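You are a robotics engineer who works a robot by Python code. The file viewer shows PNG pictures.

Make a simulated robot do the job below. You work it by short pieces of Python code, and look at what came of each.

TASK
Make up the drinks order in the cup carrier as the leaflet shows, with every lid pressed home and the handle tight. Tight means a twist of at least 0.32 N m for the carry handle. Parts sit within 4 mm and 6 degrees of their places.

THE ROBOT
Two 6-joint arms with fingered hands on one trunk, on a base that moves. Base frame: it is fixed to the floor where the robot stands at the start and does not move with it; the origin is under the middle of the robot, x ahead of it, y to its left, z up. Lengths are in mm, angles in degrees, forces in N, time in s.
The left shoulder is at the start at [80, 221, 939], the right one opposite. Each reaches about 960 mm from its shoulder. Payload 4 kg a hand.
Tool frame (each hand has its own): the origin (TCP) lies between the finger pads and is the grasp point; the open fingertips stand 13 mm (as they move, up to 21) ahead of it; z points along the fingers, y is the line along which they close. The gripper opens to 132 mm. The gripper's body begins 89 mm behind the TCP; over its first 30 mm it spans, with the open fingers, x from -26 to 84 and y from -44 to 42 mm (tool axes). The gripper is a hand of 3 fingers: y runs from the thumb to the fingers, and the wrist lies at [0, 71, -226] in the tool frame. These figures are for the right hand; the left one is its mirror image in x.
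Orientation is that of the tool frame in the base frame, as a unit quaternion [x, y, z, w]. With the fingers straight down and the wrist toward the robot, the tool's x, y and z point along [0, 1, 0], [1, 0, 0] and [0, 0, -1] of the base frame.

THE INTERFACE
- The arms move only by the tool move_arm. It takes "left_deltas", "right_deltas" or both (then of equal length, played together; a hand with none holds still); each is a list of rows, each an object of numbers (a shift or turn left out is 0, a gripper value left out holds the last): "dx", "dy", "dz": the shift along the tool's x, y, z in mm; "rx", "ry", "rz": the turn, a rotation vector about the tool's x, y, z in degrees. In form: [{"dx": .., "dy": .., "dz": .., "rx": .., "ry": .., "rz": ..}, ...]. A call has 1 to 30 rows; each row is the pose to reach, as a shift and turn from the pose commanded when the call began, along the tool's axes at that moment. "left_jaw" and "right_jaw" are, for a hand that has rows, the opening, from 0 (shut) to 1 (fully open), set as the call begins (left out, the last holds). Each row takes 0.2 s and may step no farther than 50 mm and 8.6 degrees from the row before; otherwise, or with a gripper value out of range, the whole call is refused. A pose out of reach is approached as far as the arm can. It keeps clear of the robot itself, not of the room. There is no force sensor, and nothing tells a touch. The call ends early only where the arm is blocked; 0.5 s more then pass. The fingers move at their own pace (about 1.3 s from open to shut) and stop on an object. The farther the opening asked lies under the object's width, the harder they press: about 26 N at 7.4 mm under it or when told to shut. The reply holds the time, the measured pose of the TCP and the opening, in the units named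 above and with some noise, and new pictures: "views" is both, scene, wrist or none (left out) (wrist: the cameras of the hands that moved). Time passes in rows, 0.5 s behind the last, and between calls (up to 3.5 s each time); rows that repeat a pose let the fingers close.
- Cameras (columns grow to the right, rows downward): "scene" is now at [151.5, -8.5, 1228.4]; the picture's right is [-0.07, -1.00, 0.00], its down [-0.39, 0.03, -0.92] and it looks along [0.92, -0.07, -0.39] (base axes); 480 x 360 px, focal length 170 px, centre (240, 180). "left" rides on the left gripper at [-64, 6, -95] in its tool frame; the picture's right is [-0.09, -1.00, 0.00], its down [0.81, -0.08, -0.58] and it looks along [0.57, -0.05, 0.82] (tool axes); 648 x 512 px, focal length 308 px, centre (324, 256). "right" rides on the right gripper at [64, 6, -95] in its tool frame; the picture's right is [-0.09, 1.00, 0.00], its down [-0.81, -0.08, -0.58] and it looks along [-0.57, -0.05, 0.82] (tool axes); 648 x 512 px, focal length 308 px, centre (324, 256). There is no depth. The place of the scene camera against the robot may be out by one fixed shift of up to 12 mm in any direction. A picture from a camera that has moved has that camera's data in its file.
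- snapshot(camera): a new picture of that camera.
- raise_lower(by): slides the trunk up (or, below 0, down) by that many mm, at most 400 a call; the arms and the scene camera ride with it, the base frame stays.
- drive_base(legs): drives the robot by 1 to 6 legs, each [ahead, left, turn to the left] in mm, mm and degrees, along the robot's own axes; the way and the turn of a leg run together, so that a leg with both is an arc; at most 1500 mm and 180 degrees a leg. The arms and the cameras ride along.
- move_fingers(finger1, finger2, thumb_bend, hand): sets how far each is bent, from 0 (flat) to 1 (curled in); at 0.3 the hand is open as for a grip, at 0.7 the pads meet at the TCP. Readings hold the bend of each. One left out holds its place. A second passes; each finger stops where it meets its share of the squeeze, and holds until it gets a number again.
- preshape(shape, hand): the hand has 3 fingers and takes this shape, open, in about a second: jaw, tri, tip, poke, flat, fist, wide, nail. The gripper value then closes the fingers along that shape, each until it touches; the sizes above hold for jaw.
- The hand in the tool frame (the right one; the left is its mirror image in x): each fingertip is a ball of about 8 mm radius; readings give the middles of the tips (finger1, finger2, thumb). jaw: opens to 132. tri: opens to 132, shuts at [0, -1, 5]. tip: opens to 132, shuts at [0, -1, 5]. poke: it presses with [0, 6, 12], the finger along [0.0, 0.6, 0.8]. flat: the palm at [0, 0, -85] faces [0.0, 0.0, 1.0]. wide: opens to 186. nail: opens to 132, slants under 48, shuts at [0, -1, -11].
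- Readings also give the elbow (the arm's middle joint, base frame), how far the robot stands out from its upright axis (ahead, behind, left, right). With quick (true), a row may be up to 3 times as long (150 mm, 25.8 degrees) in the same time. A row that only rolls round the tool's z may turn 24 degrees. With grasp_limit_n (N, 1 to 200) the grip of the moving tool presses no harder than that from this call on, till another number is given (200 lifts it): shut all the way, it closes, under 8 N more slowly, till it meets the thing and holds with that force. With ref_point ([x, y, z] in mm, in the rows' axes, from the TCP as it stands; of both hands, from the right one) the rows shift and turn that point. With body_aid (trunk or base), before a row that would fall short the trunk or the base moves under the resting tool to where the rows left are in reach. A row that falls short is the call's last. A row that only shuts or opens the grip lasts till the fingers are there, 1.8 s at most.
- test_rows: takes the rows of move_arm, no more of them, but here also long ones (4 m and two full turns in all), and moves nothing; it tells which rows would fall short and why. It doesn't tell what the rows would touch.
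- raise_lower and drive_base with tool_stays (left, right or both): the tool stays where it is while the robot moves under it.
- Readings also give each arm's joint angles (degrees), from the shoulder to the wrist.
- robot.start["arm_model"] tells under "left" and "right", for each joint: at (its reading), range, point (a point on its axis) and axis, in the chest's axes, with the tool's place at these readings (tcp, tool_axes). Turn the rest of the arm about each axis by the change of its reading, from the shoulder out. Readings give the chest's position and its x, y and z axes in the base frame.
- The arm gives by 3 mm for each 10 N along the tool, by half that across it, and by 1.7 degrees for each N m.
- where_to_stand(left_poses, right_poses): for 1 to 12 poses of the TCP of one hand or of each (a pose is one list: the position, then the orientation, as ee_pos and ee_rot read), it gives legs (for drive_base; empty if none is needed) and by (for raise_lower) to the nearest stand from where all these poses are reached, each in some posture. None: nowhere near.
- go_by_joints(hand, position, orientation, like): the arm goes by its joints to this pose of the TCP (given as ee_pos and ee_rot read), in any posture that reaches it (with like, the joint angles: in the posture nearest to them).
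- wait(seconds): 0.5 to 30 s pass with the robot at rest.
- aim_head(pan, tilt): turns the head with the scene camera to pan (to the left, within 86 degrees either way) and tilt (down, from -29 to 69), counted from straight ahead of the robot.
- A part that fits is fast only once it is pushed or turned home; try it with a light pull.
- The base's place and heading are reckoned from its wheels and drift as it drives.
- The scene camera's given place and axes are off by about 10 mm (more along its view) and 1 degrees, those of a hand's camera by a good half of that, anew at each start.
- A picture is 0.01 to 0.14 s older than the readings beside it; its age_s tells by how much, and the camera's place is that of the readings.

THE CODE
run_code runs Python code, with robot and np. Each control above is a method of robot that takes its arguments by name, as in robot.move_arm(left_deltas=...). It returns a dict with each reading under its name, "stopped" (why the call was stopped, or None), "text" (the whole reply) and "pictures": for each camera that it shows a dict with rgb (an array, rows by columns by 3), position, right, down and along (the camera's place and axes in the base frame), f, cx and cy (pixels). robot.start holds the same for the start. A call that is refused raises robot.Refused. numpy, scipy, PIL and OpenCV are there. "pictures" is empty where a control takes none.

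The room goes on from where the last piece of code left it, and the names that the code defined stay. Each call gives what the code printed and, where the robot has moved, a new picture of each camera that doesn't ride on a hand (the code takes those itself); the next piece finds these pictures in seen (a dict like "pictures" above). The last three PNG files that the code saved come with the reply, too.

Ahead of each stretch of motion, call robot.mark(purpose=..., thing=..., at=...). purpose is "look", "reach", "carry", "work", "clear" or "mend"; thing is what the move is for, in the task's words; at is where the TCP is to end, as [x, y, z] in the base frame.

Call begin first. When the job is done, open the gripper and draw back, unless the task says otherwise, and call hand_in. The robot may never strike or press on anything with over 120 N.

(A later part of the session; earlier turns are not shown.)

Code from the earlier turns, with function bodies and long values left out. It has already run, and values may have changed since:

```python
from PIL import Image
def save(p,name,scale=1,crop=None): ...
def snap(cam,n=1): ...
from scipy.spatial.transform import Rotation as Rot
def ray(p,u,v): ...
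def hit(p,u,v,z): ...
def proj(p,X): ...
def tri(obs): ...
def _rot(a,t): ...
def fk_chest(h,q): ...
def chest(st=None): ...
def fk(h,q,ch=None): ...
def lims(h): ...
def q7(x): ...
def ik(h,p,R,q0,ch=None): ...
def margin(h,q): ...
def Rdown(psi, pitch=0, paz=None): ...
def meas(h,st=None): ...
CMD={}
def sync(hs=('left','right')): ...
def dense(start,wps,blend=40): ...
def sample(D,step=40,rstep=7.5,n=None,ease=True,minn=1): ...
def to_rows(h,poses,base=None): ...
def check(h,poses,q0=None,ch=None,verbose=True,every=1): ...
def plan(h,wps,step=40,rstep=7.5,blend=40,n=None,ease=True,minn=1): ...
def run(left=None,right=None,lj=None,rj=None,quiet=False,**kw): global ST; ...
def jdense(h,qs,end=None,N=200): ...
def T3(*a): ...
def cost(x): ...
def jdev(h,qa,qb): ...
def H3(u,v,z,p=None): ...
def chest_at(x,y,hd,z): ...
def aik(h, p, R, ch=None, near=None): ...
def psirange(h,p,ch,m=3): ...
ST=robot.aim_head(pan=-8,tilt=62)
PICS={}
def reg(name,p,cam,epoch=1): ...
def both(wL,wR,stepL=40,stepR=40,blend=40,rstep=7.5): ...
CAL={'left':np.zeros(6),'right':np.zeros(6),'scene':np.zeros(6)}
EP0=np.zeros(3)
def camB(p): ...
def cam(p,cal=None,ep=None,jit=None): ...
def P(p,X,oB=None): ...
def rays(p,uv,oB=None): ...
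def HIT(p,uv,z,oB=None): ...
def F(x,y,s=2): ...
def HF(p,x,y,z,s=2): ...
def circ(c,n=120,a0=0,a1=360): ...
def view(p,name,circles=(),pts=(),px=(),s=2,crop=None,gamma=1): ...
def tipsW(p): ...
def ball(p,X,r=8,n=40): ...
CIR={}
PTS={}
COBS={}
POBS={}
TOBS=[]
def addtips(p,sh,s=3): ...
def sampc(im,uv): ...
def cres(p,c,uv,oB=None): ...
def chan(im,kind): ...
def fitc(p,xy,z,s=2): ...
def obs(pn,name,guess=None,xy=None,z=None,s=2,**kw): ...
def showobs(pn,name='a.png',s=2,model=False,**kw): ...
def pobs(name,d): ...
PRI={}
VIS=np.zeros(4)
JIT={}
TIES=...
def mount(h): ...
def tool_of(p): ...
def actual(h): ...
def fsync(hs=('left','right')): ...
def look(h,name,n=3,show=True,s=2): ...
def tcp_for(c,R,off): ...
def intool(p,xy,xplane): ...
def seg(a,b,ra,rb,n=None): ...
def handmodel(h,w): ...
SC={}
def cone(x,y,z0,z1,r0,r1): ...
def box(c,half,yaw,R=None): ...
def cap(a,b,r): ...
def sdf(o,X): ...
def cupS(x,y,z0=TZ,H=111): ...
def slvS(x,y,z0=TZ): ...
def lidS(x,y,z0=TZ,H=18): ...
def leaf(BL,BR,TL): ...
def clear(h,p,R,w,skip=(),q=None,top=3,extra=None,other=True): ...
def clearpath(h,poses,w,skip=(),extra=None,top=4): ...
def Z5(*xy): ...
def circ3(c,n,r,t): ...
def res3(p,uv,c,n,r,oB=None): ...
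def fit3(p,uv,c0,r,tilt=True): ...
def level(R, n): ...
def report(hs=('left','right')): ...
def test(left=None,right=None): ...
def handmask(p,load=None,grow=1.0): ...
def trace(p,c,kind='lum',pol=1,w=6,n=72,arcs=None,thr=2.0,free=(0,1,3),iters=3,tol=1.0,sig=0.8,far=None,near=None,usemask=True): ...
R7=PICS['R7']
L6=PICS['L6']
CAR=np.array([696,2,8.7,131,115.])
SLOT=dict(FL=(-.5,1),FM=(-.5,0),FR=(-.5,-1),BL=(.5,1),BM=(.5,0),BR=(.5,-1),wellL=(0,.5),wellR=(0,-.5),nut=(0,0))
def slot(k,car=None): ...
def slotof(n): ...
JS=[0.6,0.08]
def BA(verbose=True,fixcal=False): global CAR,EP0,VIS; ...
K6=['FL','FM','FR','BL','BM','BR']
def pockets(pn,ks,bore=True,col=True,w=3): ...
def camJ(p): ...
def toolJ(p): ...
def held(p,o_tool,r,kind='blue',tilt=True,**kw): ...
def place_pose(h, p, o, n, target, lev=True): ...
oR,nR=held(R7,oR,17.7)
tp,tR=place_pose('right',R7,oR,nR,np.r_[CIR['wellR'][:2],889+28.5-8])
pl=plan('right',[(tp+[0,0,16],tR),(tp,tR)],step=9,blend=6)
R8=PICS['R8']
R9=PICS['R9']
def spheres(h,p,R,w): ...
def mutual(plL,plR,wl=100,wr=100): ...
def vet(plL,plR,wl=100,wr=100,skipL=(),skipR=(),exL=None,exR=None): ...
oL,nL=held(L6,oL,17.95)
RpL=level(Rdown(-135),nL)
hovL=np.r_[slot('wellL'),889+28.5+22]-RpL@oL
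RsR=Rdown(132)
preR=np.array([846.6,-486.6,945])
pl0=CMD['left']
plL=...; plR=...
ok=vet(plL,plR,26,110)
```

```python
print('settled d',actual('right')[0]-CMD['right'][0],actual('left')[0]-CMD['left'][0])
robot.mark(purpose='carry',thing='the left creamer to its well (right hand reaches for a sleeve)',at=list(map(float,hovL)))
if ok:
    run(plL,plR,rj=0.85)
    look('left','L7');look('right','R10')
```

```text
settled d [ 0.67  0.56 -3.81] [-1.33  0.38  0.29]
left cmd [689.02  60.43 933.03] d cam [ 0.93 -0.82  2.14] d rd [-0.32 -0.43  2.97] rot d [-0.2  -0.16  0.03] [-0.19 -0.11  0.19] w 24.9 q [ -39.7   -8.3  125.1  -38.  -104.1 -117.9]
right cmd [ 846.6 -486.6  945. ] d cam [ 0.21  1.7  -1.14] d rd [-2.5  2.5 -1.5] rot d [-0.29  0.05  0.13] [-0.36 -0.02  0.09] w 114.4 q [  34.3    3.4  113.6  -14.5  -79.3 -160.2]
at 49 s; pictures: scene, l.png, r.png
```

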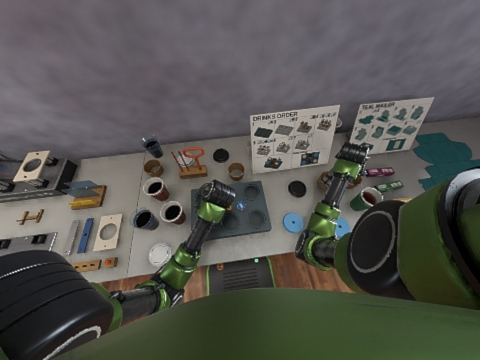

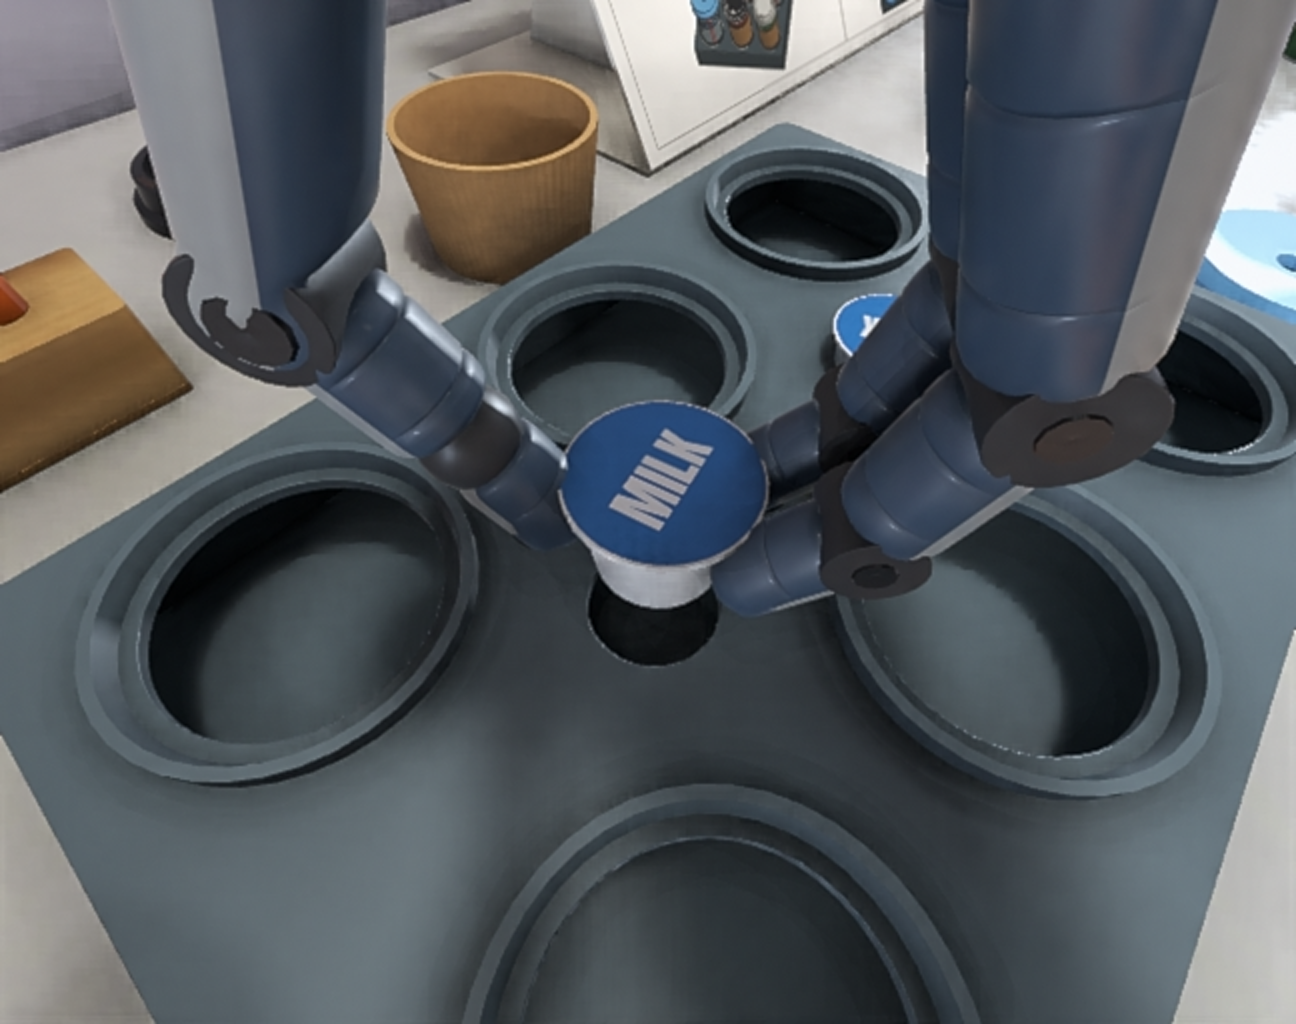

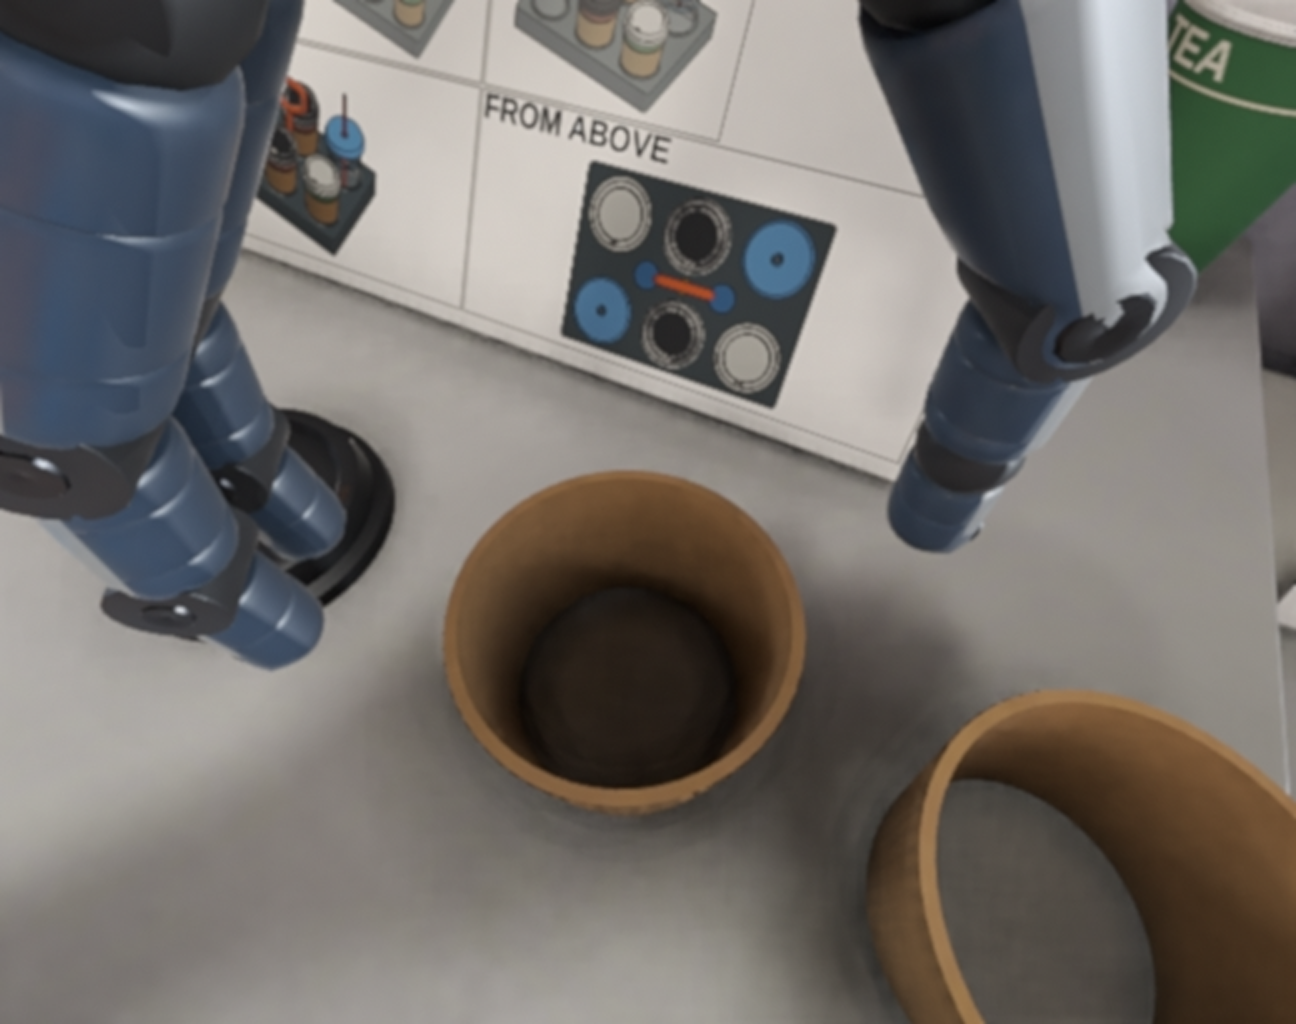

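```python
L7=PICS['L7'];R10=PICS['R10']
oL,nL=held(L7,oL,17.95);handmask(L7,seg(oL,oL-nL*20,21,16));handmask(R10)
obs('L7','wellL',kind='lin',pol=-1,w=5,near=100);pockets('L7',['BL','BM','BR','FM'],w=5);pockets('L7',['FL'],col=False,w=5)
obs('R10','slvR1',kind='brown',w=6,far=120)
obs('R10','slvR2',xy=[(920,870),(935,770),(1060,690),(1200,730),(1290,800),(965,1010)],z=904.3,kind='brown',far=60)
obs('R3','slvR2',xy=[(750,520),(830,456),(937,535),(780,470),(900,478)],kind='brown',far=80)
obs('L7','slvM',xy=[(387,125),(510,71),(598,115),(430,85),(570,82)],z=904.3,kind='brown',far=80)
obs('L2','slvM',kind='brown',far=100);obs('L1','slvM',kind='brown',far=80);obs('R8','slvM',kind='brown',far=80)
SLV=['slvR1','slvR2','slvM','slvL'];TIES.append(([(k,2) for k in SLV],.1));TIES.append(([(k,3) for k in SLV],.15))
pobs('fTL',dict(R10=(591,161)));pobs('fTR',dict(R10=(836,226)));pobs('fBR',dict(R10=(774,407)));pobs('fBL',dict(R10=(561,333)));pobs('bFRb',dict(L7=(191,388),R8=(711,160),R9=(708,236)))
BA(verbose=SLV+['wellL','boreBM','colBM']);print(JIT['L7'],JIT['R10'])
oL,nL=held(L7,oL,17.95)
tpL,tRL=place_pose('left',L7,oL,nL,np.r_[CIR['wellL'][:2],CIR['wellL'][2]+28.5-8]);print(tpL-CMD['left'][0])
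OSL=np.array([0,0.3,-7.]);UP=np.array([0,0,-1.])
tpR,tRR=place_pose('right',R10,OSL,UP,CIR['slvR1'][:3]);print(tpR-CMD['right'][0])
```

```text
L7 centre [690.44  58.88 942.03] tilt deg [ 0.69 -0.46] in tool [ 0.68  0.46 -6.86] axis in tool [ -1.06   3.98 -99.92] rms 0.20
L7 wellL [690.87  58.63 889.29  16.26] 38
L7 boreBL [747.07 125.57 886.75  35.37] 29
L7 colBL [747.39 125.63 896.46  43.84] 23
L7 boreBM [767.78   8.97 886.75  35.37] 28
L7 colBM [762.95  11.97 896.46  43.84] 1
L7 boreBR [ 785.24 -107.83  886.75   35.37] 30
L7 colBR [ 781.48 -101.45  896.46   43.84] 23
L7 boreFM [631.33  -7.87 886.75  35.37] 8
L7 colFM [633.93  -7.7  896.46  43.84] 21
L7 boreFL [615.61 105.46 886.75  35.37] 2
R10 slvR1 [ 847.31 -486.1   904.22   43.95] 48
R10 slvR2 [ 857.72 -605.49  904.3    42.51] 7
R3 slvR2 [ 855.92 -607.12  904.3    43.95] 27
L7 slvM [901.37 -27.82 904.3   42.91] 32
L2 slvM [900.55 -28.72 904.3   42.26] 19
L1 slvM [898.32 -28.48 904.3   41.7 ] 32
R8 slvM [904.13 -26.11 904.3   42.21] 9
left [-0.63 -4.31  0.63 -0.21  1.18  0.69] sd [0.59 0.68 1.06 0.09 0.1  0.09]
right [-4.34  1.56 -3.42  0.64 -0.82  0.51] sd [0.64 0.7  1.08 0.07 0.09 0.08]
car [698.02   2.28   8.71 131.07 114.25] [0.6  0.45 0.09 0.34 0.28]
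boreBM [762.82  12.15 887.25  35.02] [0.65 0.46 1.22 0.17]
colBM [762.81  12.23 896.42  43.55] [0.65 0.46 1.21 0.14]
slvM [901.09 -27.91 902.26  43.81] [0.94 0.72 1.27 0.27]
slvR1 [ 848.05 -485.93  902.34   44.17] [0.87 0.63 1.27 0.21]
slvR2 [ 857.13 -606.4   902.3    44.  ] [1.01 0.94 1.27 0.28]
wellL [689.1   58.76 889.56  15.79] [0.62 0.49 1.24 0.11]
worst px [(('C', 'L7', 'boreFM'), 2.45), (('C', 'L7', 'boreBM'), 2.16), (('C', 'L7', 'colBR'), 1.69), (('C', 'R8', 'slvM'), 1.51), (('P', 'L1', 'hdb'), 1.43), (('C', 'L7', 'boreBR'), 1.24)]
[-0.85 -0.57  0.37  0.12  0.08  0.07] [-0.51 -0.37  0.23  0.02 -0.03  0.01]
L7 centre [690.17  58.09 941.53] tilt deg [ 0.65 -0.79] in tool [ 1.07  1.19 -6.35] axis in tool [ -0.69   4.43 -99.9 ] rms 0.22
[ -0.17   0.83 -30.77]
[  1.26  -0.67 -48.1 ]
at 49 s; pictures: none, as the robot has not moved
```

```python
showobs('L7','a.png',model=True,s=3,crop=(20,20,640,420),gamma=.7)
```

```text
at 49 s; pictures: a.png
```

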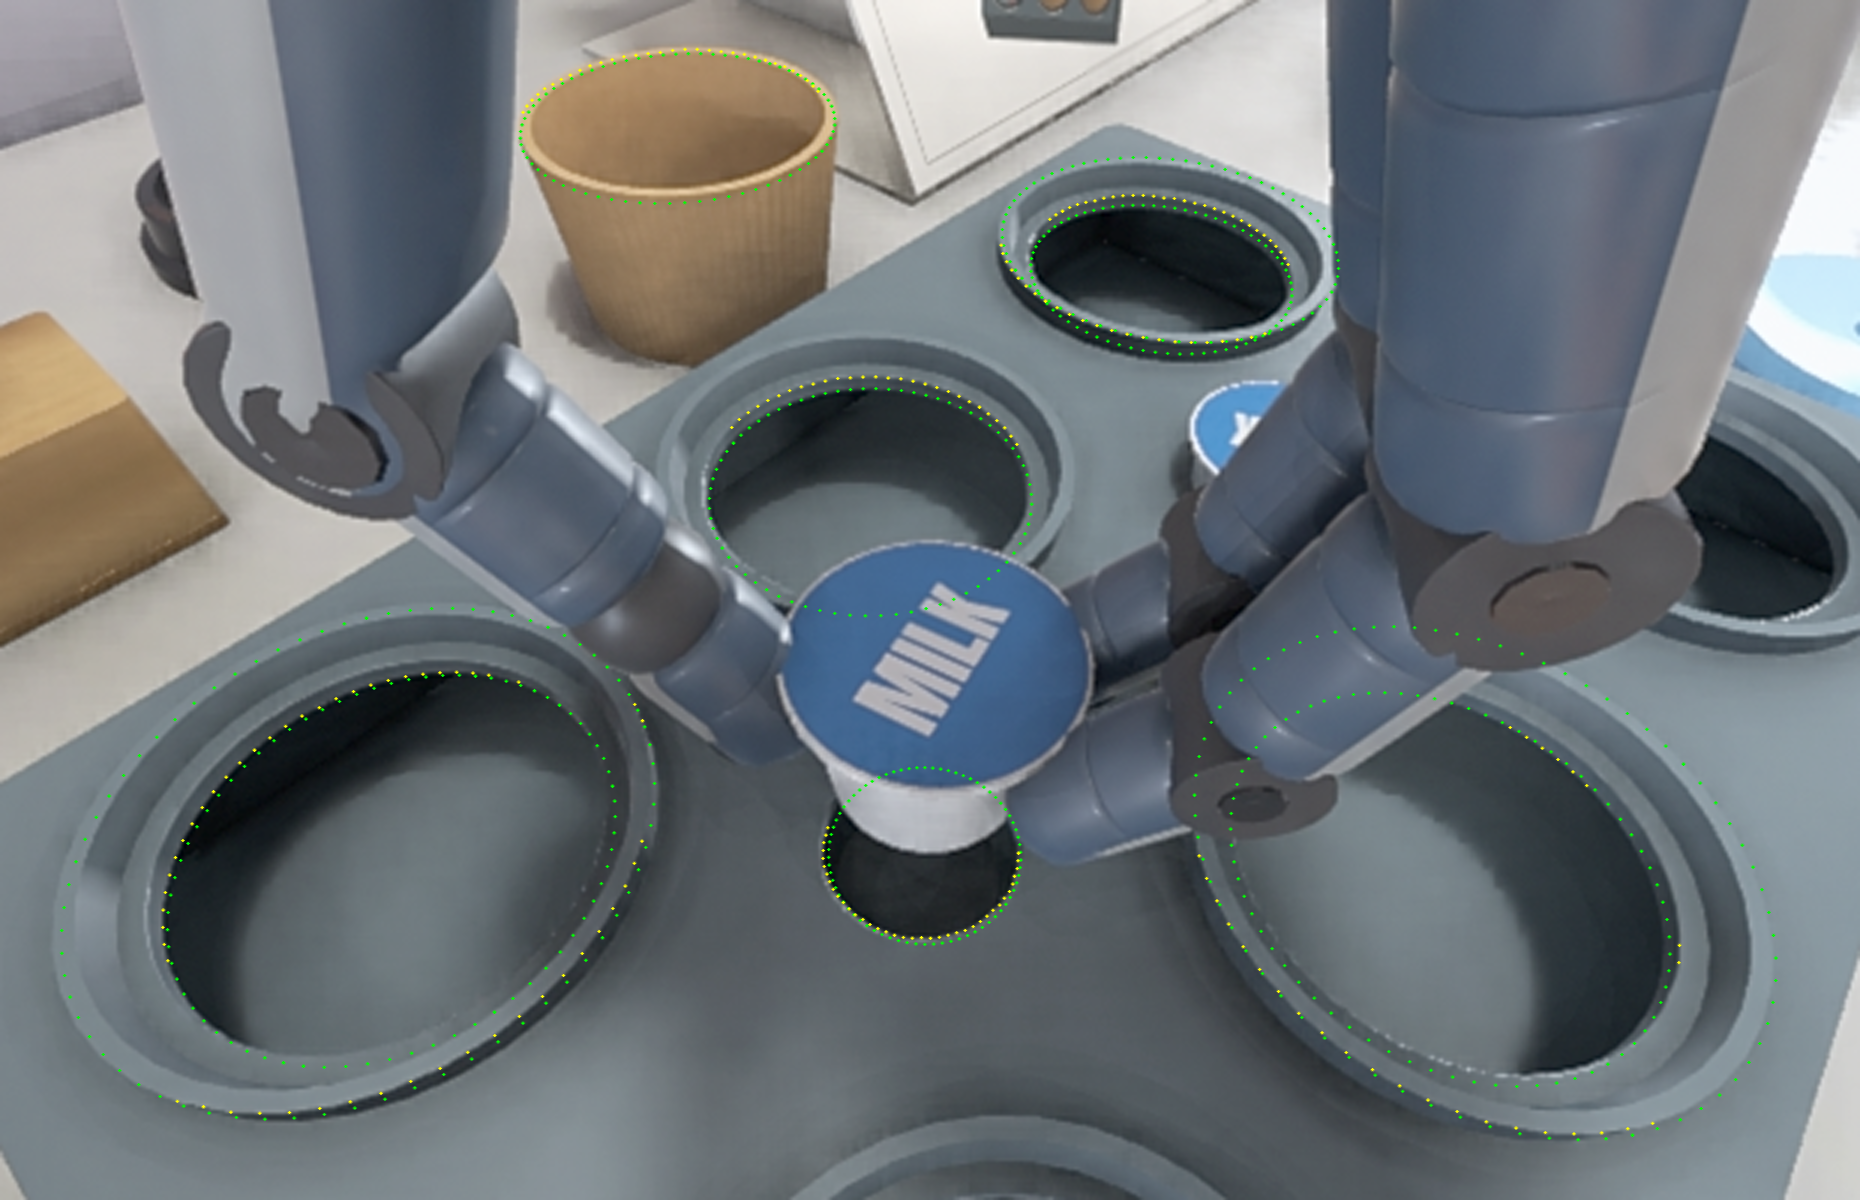

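```python
for k in [('L7','boreBM'),('L7','boreBR'),('L7','boreFM'),('R8','slvM'),('R10','slvR2')]: COBS.pop(k,None)
for k in ['BM','BR']: obs('L7','bore'+k,kind='lum',pol=-1,w=2,far=70,free=(0,1))
BA(verbose=SLV+['wellL','boreBM','colBM']);print(JIT['L7'],JIT['R10'])
oL,nL=held(L7,oL,17.95)
tpL,tRL=place_pose('left',L7,oL,nL,np.r_[CIR['wellL'][:2],CIR['wellL'][2]+28.5-8]);print(tpL-CMD['left'][0])
tpR,tRR=place_pose('right',R10,OSL,UP,CIR['slvR1'][:3]);print(tpR-CMD['right'][0])
plL,plR=both([(tpL+[0,0,16],tRL),(tpL,tRL)],[(tpR+[0,0,30],tRR),(tpR,tRR)],9,15,6)
robot.mark(purpose='carry',thing='the left creamer into its well',at=list(map(float,tpL)))
run(plL,plR);look('left','L8');look('right','R11')
```

```text
L7 boreBM [763.01  12.91 887.25  35.02] 26
L7 boreBR [779.34 -98.05 887.24  35.  ] 28
left [ 0.31 -4.94 -0.21 -0.49  0.86  0.66] sd [0.6  0.68 1.06 0.09 0.11 0.09]
right [-4.23  1.31 -4.25  0.57 -0.95  0.52] sd [0.64 0.7  1.08 0.07 0.09 0.08]
car [698.08   2.03   8.67 131.56 114.74] [0.61 0.45 0.09 0.35 0.29]
boreBM [763.11  11.94 886.79  35.32] [0.66 0.46 1.22 0.18]
colBM [763.11  11.97 896.51  43.8 ] [0.66 0.46 1.21 0.14]
slvM [899.62 -27.36 904.56  43.45] [1.   0.79 1.28 0.27]
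slvR1 [ 846.84 -486.6   904.58   43.72] [0.87 0.64 1.28 0.22]
slvR2 [ 855.56 -606.42  904.57   43.6 ] [1.09 0.97 1.29 0.28]
wellL [689.28  58.8  889.47  15.86] [0.62 0.49 1.24 0.11]
worst px [(('P', 'L1', 'hdb'), 1.34), (('P', 'L3', 'hdb'), 1.11), (('C', 'L2', 'slvM'), 0.98), (('P', 'R7', 'bFLt'), 0.97), (('P', 'L1', 'st2b'), 0.96), (('P', 'L1', 'bFLb'), 0.91)]
[-0.53 -0.63 -0.    0.01 -0.   -0.03] [-0.11 -0.39  0.02  0.02 -0.02 -0.  ]
L7 centre [689.98  58.73 942.18] tilt deg [ 0.57 -0.42] in tool [ 0.46  0.9  -6.99] axis in tool [ -1.27   4.08 -99.91] rms 0.19
[  0.14   0.09 -31.88]
[  0.42  -1.61 -46.02]
left cmd [689.16  60.52 901.15] d cam [-1.26 -0.94  2.54] d rd [-1.46  0.48  3.35] rot d [-0.26 -0.17  0.1 ] [-0.3  -0.18  0.1 ] w 25.1 q [ -39.7  -10.2  121.6  -37.1  -99.2 -114.2]
right cmd [ 847.02 -488.21  898.98] d cam [-0.64  0.21  0.48] d rd [-2.72  0.21 -0.48] rot d [-0.17 -0.24 -0.33] [-0.19 -0.27 -0.27] w 114.4 q [  34.8    1.7  107.8  -14.5  -72.  -158.1]
at 50 s; pictures: scene, l.png, r.png
```

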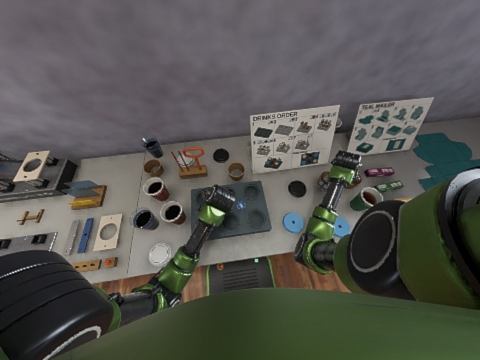

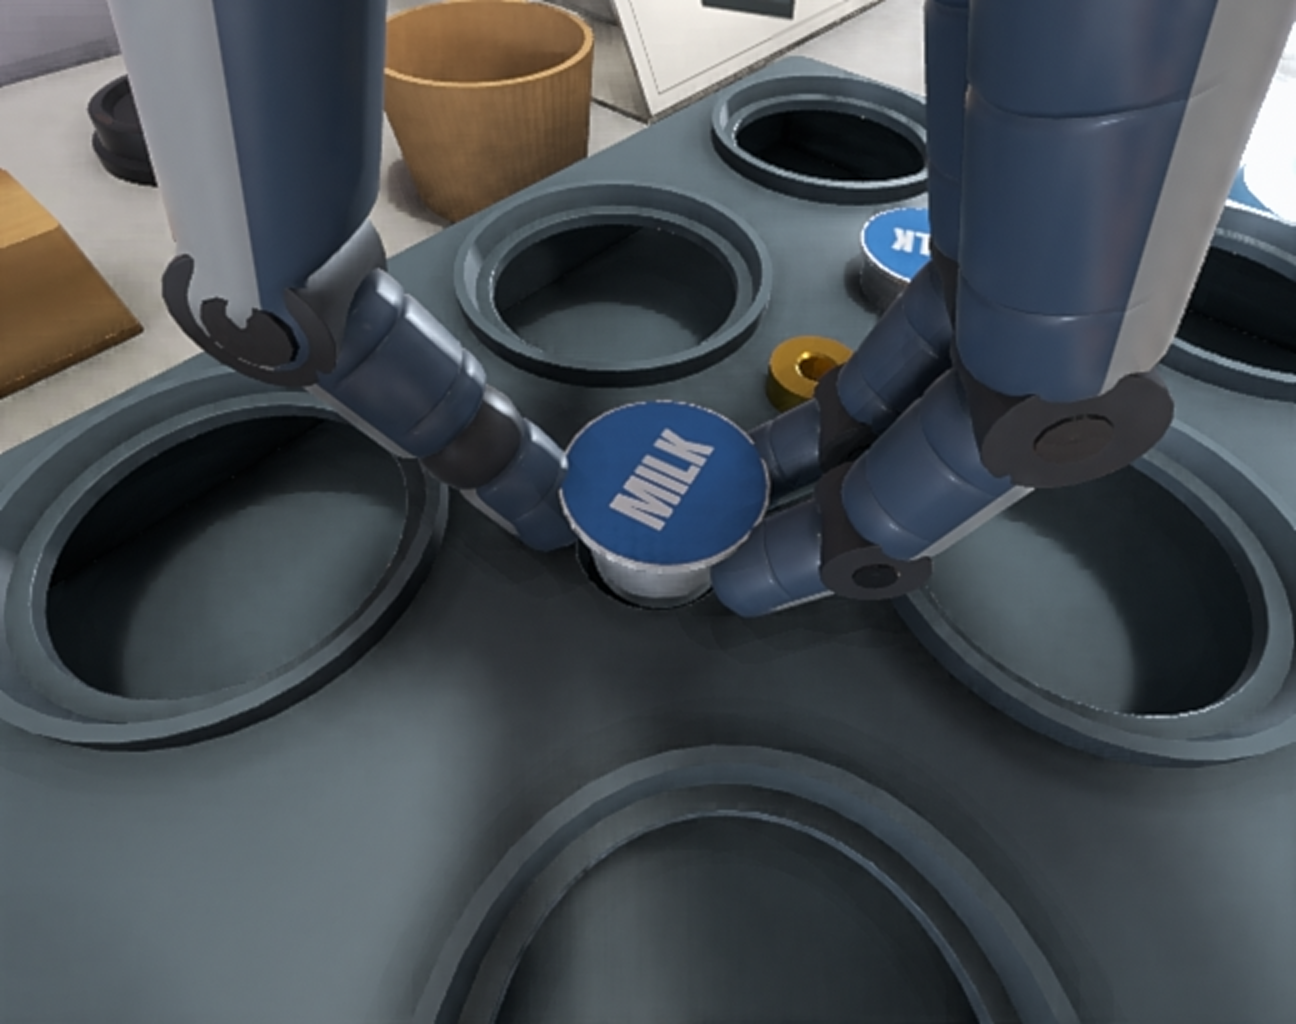

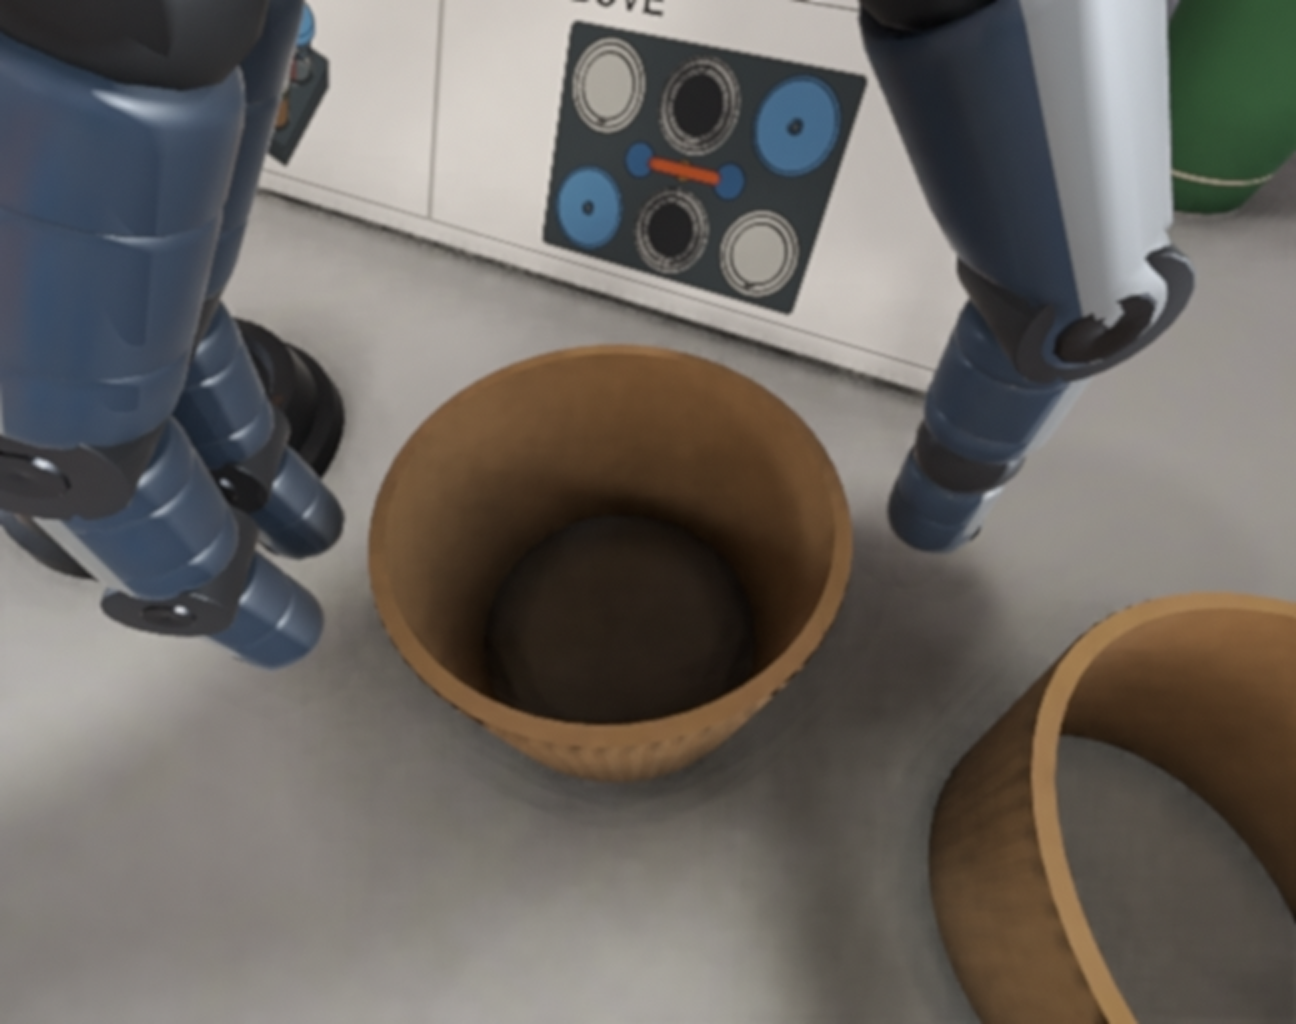

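```python
robot.mark(purpose='clear',thing='the left creamer (right hand grips a sleeve)',at=list(map(float,tpL+[0,0,45])))
plL=[(tpL,tRL)]+plan('left',[(tpL+[0,0,45],tRL)],step=20)
run(plL,[(tpR,tRR)],lj=0.33,rj=0.0,grasp_limit_n=10);L9=look('left','L9');R12=look('right','R12');print(ST['right_fingertips'])
handmask(R12)
def held(p,o_tool,r,kind='blue',tilt=True,**kw):
    t,R=p['tool'];kw.setdefault('usemask',kind!='blue');c,uv=trace(p,np.r_[t+R@o_tool,r],kind,**kw);o,n=fit3(p,uv,c,r,tilt);p['huv']=uv;return o,n
oR,nR=held(R12,OSL,43.72,'brown',far=130,tol=1.5)
view(R12,'r.png',px=[R12['huv']])
```

```text
left cmd [689.16  60.52 946.15] d cam [-1.49 -0.27  1.25] d rd [-1.16  0.48  3.45] rot d [-0.25 -0.06  0.05] [-0.31  0.08  0.1 ] w 44.0 q [ -39.5   -7.9  127.2  -38.  -105.4 -119.2]
right cmd [ 847.02 -488.21  898.98] d cam [-0.57  0.22  0.17] d rd [-2.62  0.21 -0.88] rot d [-0.17 -0.22 -0.31] [-0.23 -0.16 -0.27] w 78.1 q [  34.8    1.6  107.8  -14.5  -71.9 -158.1]
[[11.9, 45.2, 4.7], [-11.6, 44.9, 5.3], [-0.3, -49.0, 3.8]]
R12 centre [ 847.51 -488.87  905.79] tilt deg [-0.66 -0.41] in tool [-0.24 -1.38 -6.64] axis in tool [   0.81    0.09 -100.  ] rms 0.13
at 53 s; pictures: scene, l.png, r.png
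```

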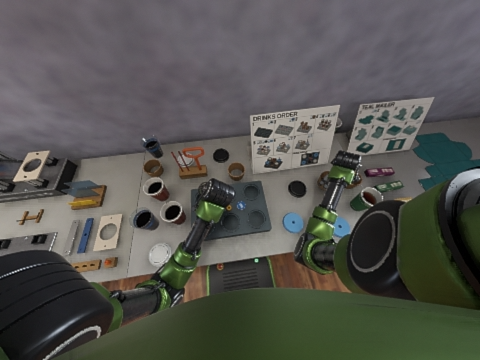

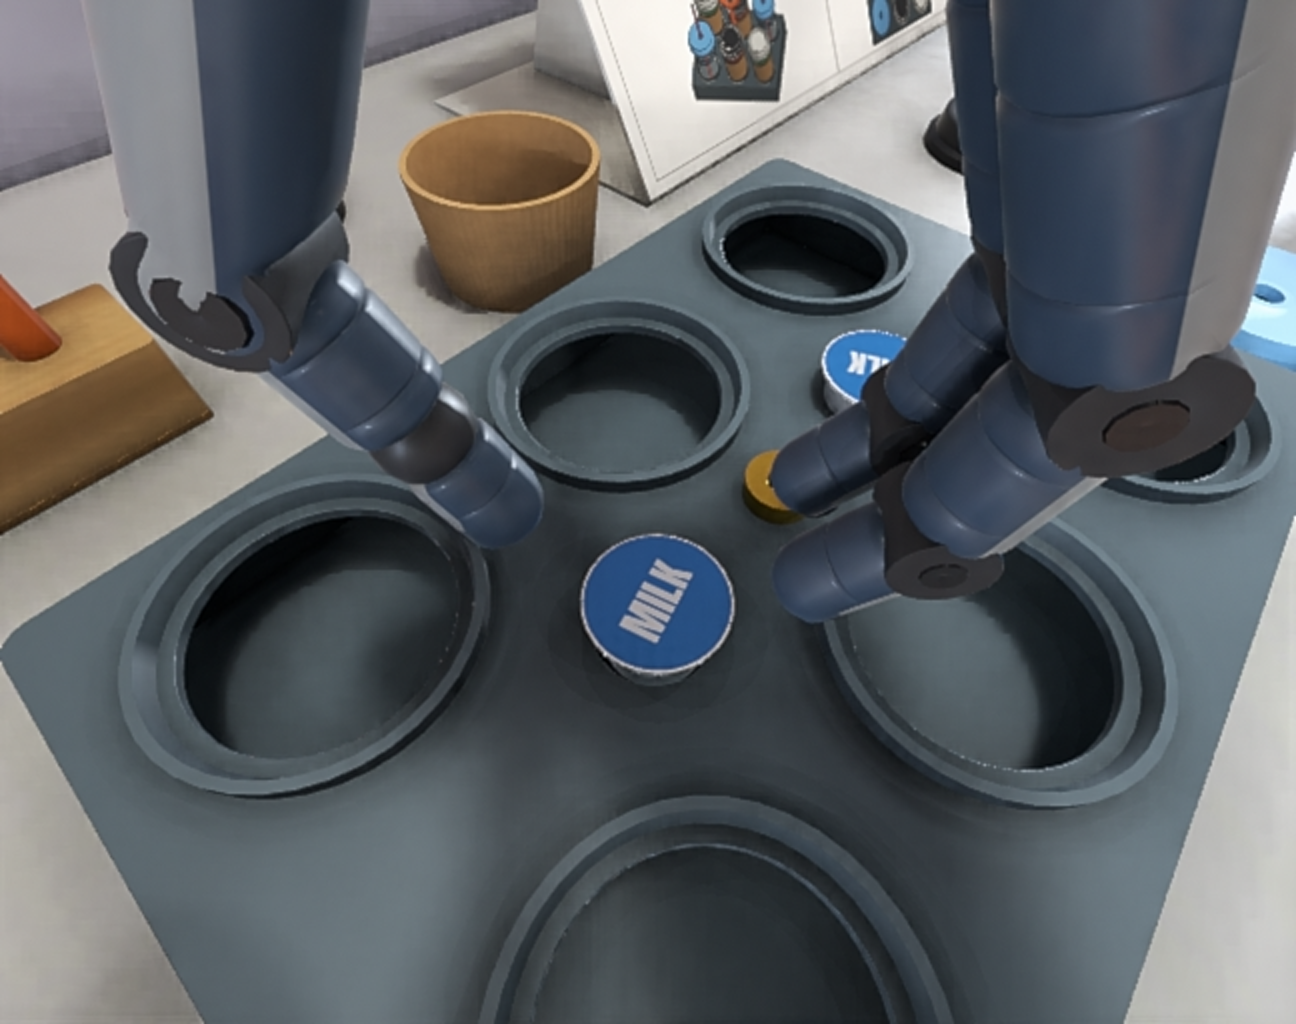

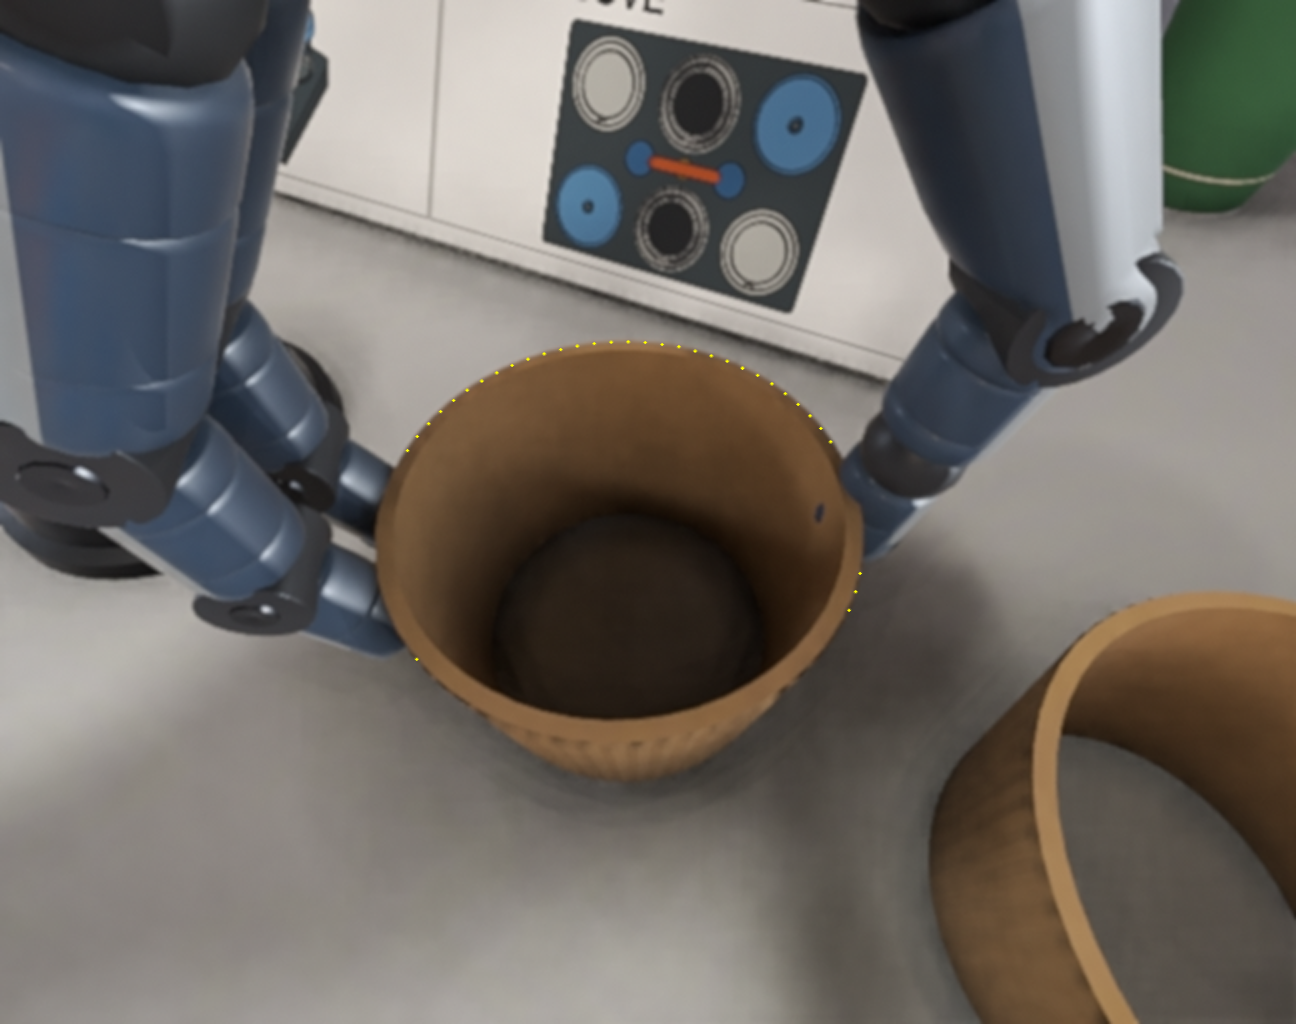

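```python
def ring(o,n,rt,rb,H,m=16):
    t=np.linspace(0,2*np.pi,m,endpoint=False);out=[]
    for f in np.linspace(0,1,max(2,int(H/14)+1)):
        out.append(np.c_[circ3(o-n*(3+(H-6)*f),n,rt+(rb-rt)*f-3,t),np.full(m,3.)])
    return np.vstack(out)
SC['creamL']=cone(*slot('wellL'),880,904,15,19);SC.pop('slvR1');SC['slvM']=slvS(899.6,-27.4);SC['carrier']=box((698,2,870),(121,175,20),8.7)
for k in K6: SC['col'+k]=cone(*slot(k),885,896.5,44,44)
LEDGE=889.6;SLH=54.8
RpR=level(Rdown(185),nR);hovR=np.r_[slot('FM'),LEDGE+SLH+20]-RpR@oR
RsL=Rdown(-97);preL=np.array([916,405,950.])
plL,plR=both([((735,170,1010),Rdown(-125,6,10)),((880,385,1010),Rdown(-100,4,10)),(preL,RsL)],[(CMD['right'][0]+[-5,10,70],RsR),((660,-130,975),Rdown(172)),(hovR,RpR)],42,38,35)
ok=vet(plL,plR,112,78,exR=ring(oR,nR,44,37,55))
```

```text
left rows 17 worst err 0.0 min margin 10.4
left clearance [(36.5, 'slvL', 'thumbT', 16), (39.5, 'redB', 'thumbT', 8), (41.4, 'colBL', 'thumbT', 0), (42.5, 'st1', 'fingerM', 12)]
right rows 17 worst err 0.0 min margin 3.0
right clearance [(12.9, 'colFM', 'load', 16), (14.9, 'creamR', 'load', 14), (19.4, 'carrier', 'load', 16), (19.4, 'colFR', 'load', 14)]
between arms (np.float64(118.7), 16)
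at 53 s; pictures: scene
```

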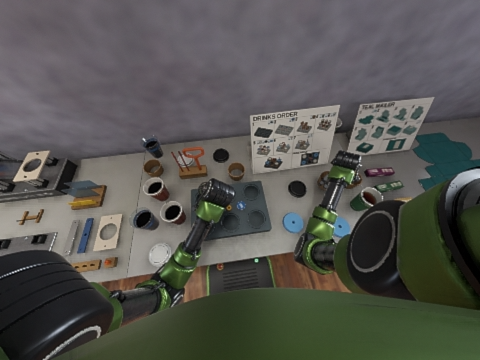

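```python
robot.mark(purpose='carry',thing='a sleeve to the front middle pocket (left hand reaches for a sleeve)',at=list(map(float,hovR)))
if ok:
    run(plL,plR,lj=0.85)
    L10=look('left','L10');R13=look('right','R13')
```

```text
left cmd [916. 405. 950.] d cam [-2.82  0.37 -0.05] d rd [-2.3  0.6  1. ] rot d [-0.08 -0.13  0.23] [-0.24 -0.1   0.23] w 112.7 q [   9.    27.1   81.7  -35.7  -89.7 -120.2]
right cmd [631.7   -8.3  957.76] d cam [ 0.2   2.32 -3.53] d rd [-1.2   0.9  -2.76] rot d [-0.22 -0.35 -0.3 ] [-0.33 -0.21 -0.22] w 78.0 q [ -58.9  -12.2  131.4  -35.7  -96.9 -129.1]
at 58 s; pictures: scene, l.png, r.png
```

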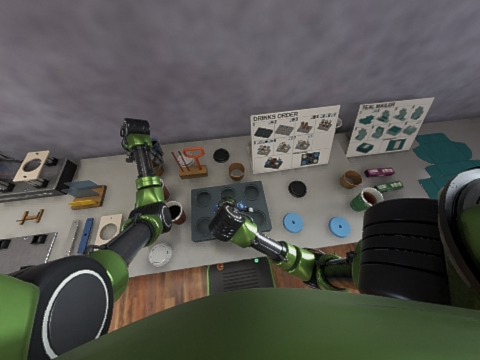

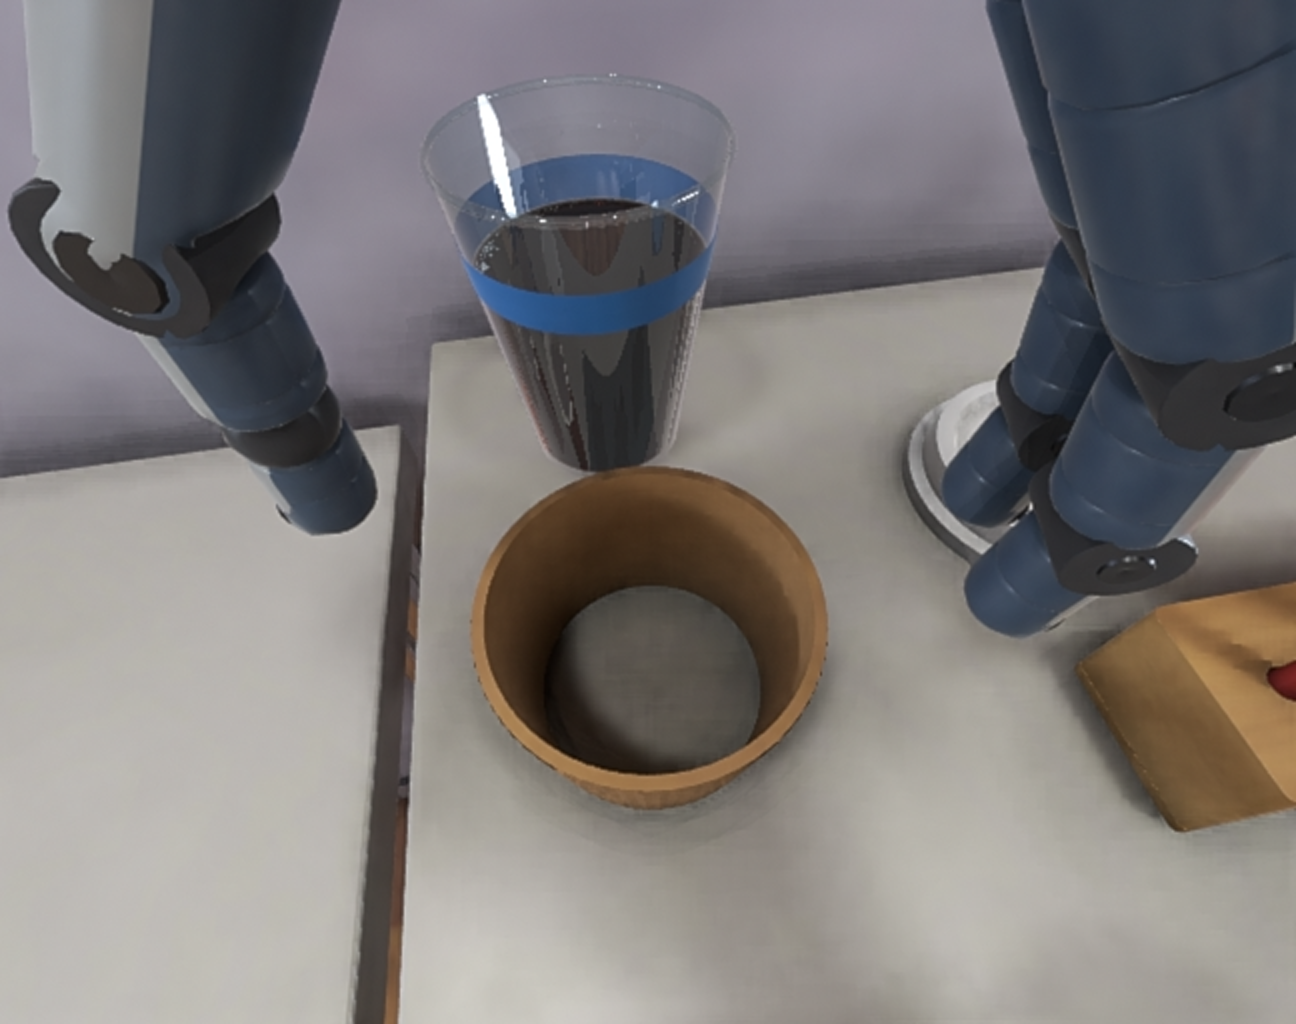

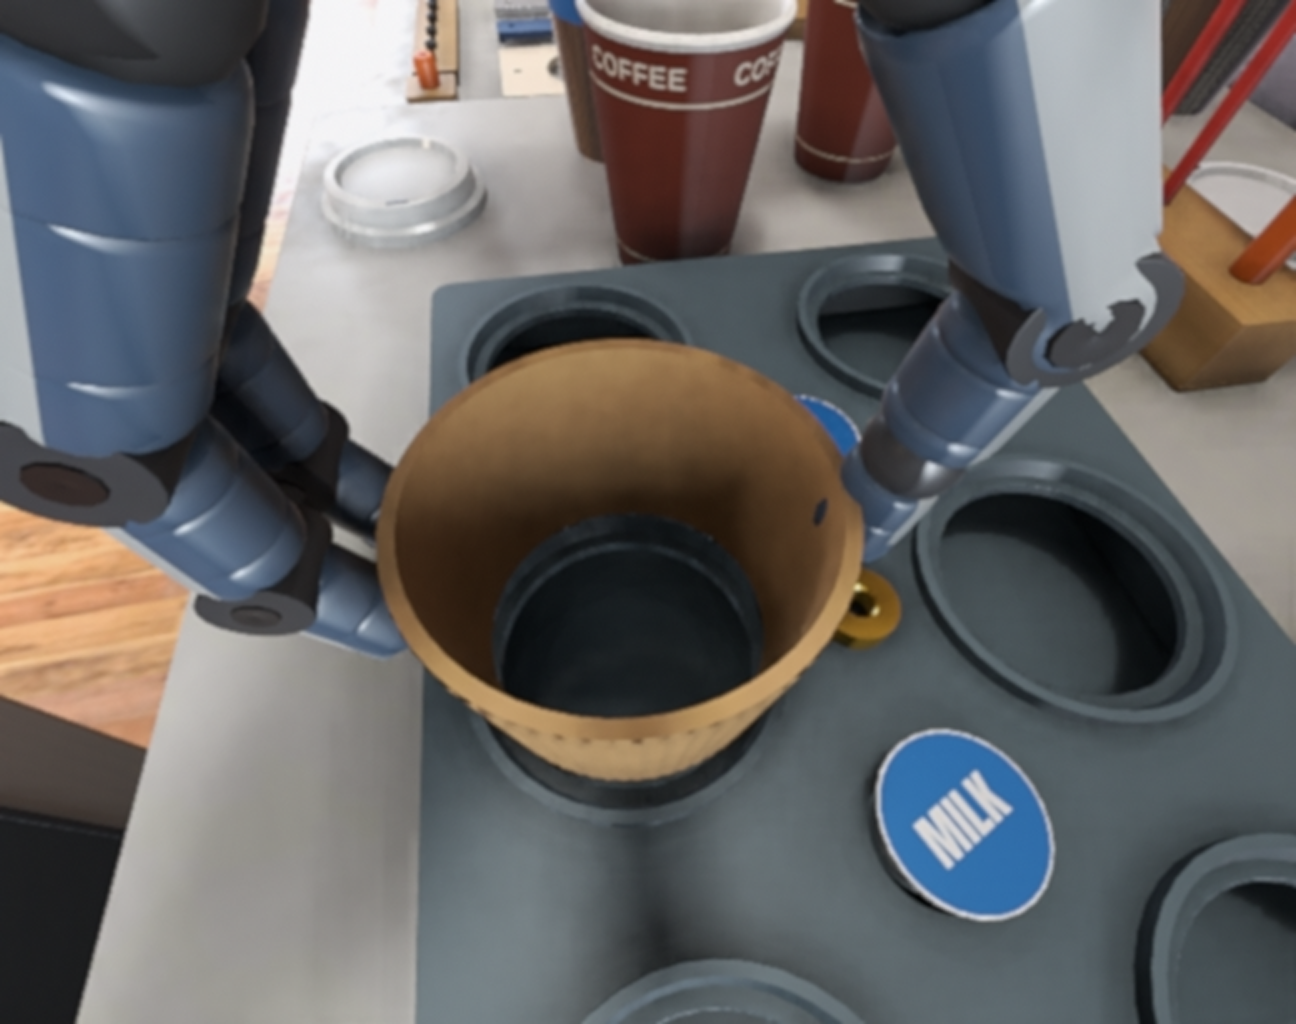

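```python
R11=PICS['R11'];handmask(R11);handmask(L10);handmask(L9)
obs('R11','slvR1',kind='brown',w=5,far=120)
obs('L10','slvL',guess=[916,405,904.5,43.7],kind='brown',w=10,far=120)
obs('L9','creamLw',guess=np.r_[slot('wellL'),903,17.9],kind='blue',w=8);TIES[1][0].append(('creamLw',3))
pockets('L9',['BL'],w=3);pockets('L9',['BM','BR','FM'],bore=False,w=3)
for pn,k in [('L10','slvL'),('R11','slvR1')]:
    c=CIR[k];print(pn,'inner bottom',trace(PICS[pn],[c[0],c[1],849.8,34],'brown',pol=-1,w=8,far=70,free=(3,))[0],'outer bottom',trace(PICS[pn],[c[0],c[1],849.8,37],'brown',pol=1,w=6,near=30,free=(3,))[0])
handmask(R13,ring(oR,nR,44,37,55,40)*[1,1,1,1.5])
obs('R13','creamRw',kind='blue',w=8);pockets('R13',['BM'],w=4);pockets('R13',['BL'],bore=False,w=4);pockets('R13',['FL','BR'],col=False,w=4)
BA(verbose=SLV+['creamLw','creamRw','colFM']);print(JIT['L10'],JIT['R13'])
showobs('R13','a.png',model=True,gamma=.7)
```

```text
R11 slvR1 [ 847.03 -486.9   904.58   44.11] 48
L10 slvL [915.74 407.97 904.5   43.8 ] 45
L9 creamLw [688.42  57.84 903.    17.99] 72
L9 boreBL [746.86 125.9  886.79  35.31] 28
L9 colBL [744.16 125.32 896.51  43.81] 24
L9 colBM [761.43  12.5  896.51  43.81] 28
L9 colBR [ 778.79 -100.39  896.51   43.81] 28
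L9 colFM [631.9   -7.43 896.51  43.81] 20
L10 inner bottom [915.74 407.97 849.8   35.2 ] outer bottom [915.74 407.97 849.8   37.45]
R11 inner bottom [ 846.84 -486.6   849.8    34.85] outer bottom [ 846.84 -486.6   849.8    38.14]
R13 creamRw [708.23 -52.69 902.72  17.99] 72
R13 boreBM [763.09  12.11 886.79  35.31] 30
R13 colBM [763.31  12.47 896.51  43.81] 25
R13 colBL [746.08 125.32 896.51  43.81] 13
R13 boreFL [615.54 109.51 886.79  35.31] 29
R13 boreBR [ 780.41 -101.48  886.79   35.31] 0
left [ 1.07 -4.8  -0.18 -0.51  0.65  0.62] sd [0.57 0.67 1.01 0.08 0.1  0.08]
right [-3.49  1.24 -4.4   0.59 -1.13  0.48] sd [0.57 0.68 1.02 0.06 0.08 0.07]
car [697.91   2.17   8.61 131.46 114.8 ] [0.54 0.41 0.08 0.33 0.27]
colFM [632.92  -7.67 896.68  43.89] [0.53 0.41 1.18 0.13]
creamLw [689.03  58.19 904.44  17.81] [0.77 0.71 1.92 0.18]
creamRw [706.99 -53.45 904.66  17.73] [0.61 0.49 1.32 0.09]
slvL [915.73 408.1  904.83  43.67] [0.92 0.83 1.25 0.23]
slvM [899.3  -27.38 904.81  43.51] [0.92 0.77 1.24 0.25]
slvR1 [ 846.34 -486.72  904.84   43.77] [0.73 0.56 1.24 0.2 ]
slvR2 [ 855.21 -606.57  904.83   43.66] [0.98 0.89 1.25 0.26]
worst px [(('C', 'L9', 'boreBL'), 1.27), (('P', 'L1', 'hdb'), 1.26), (('P', 'L3', 'hdb'), 1.2), (('C', 'L2', 'slvM'), 1.0), (('C', 'L9', 'colBL'), 0.99), (('P', 'L1', 'bFLb'), 0.96)]
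[ 0.   -0.05  0.07  0.    0.    0.  ] [ 0.23 -0.49  0.56  0.08 -0.08 -0.16]
at 58 s; pictures: a.png
```

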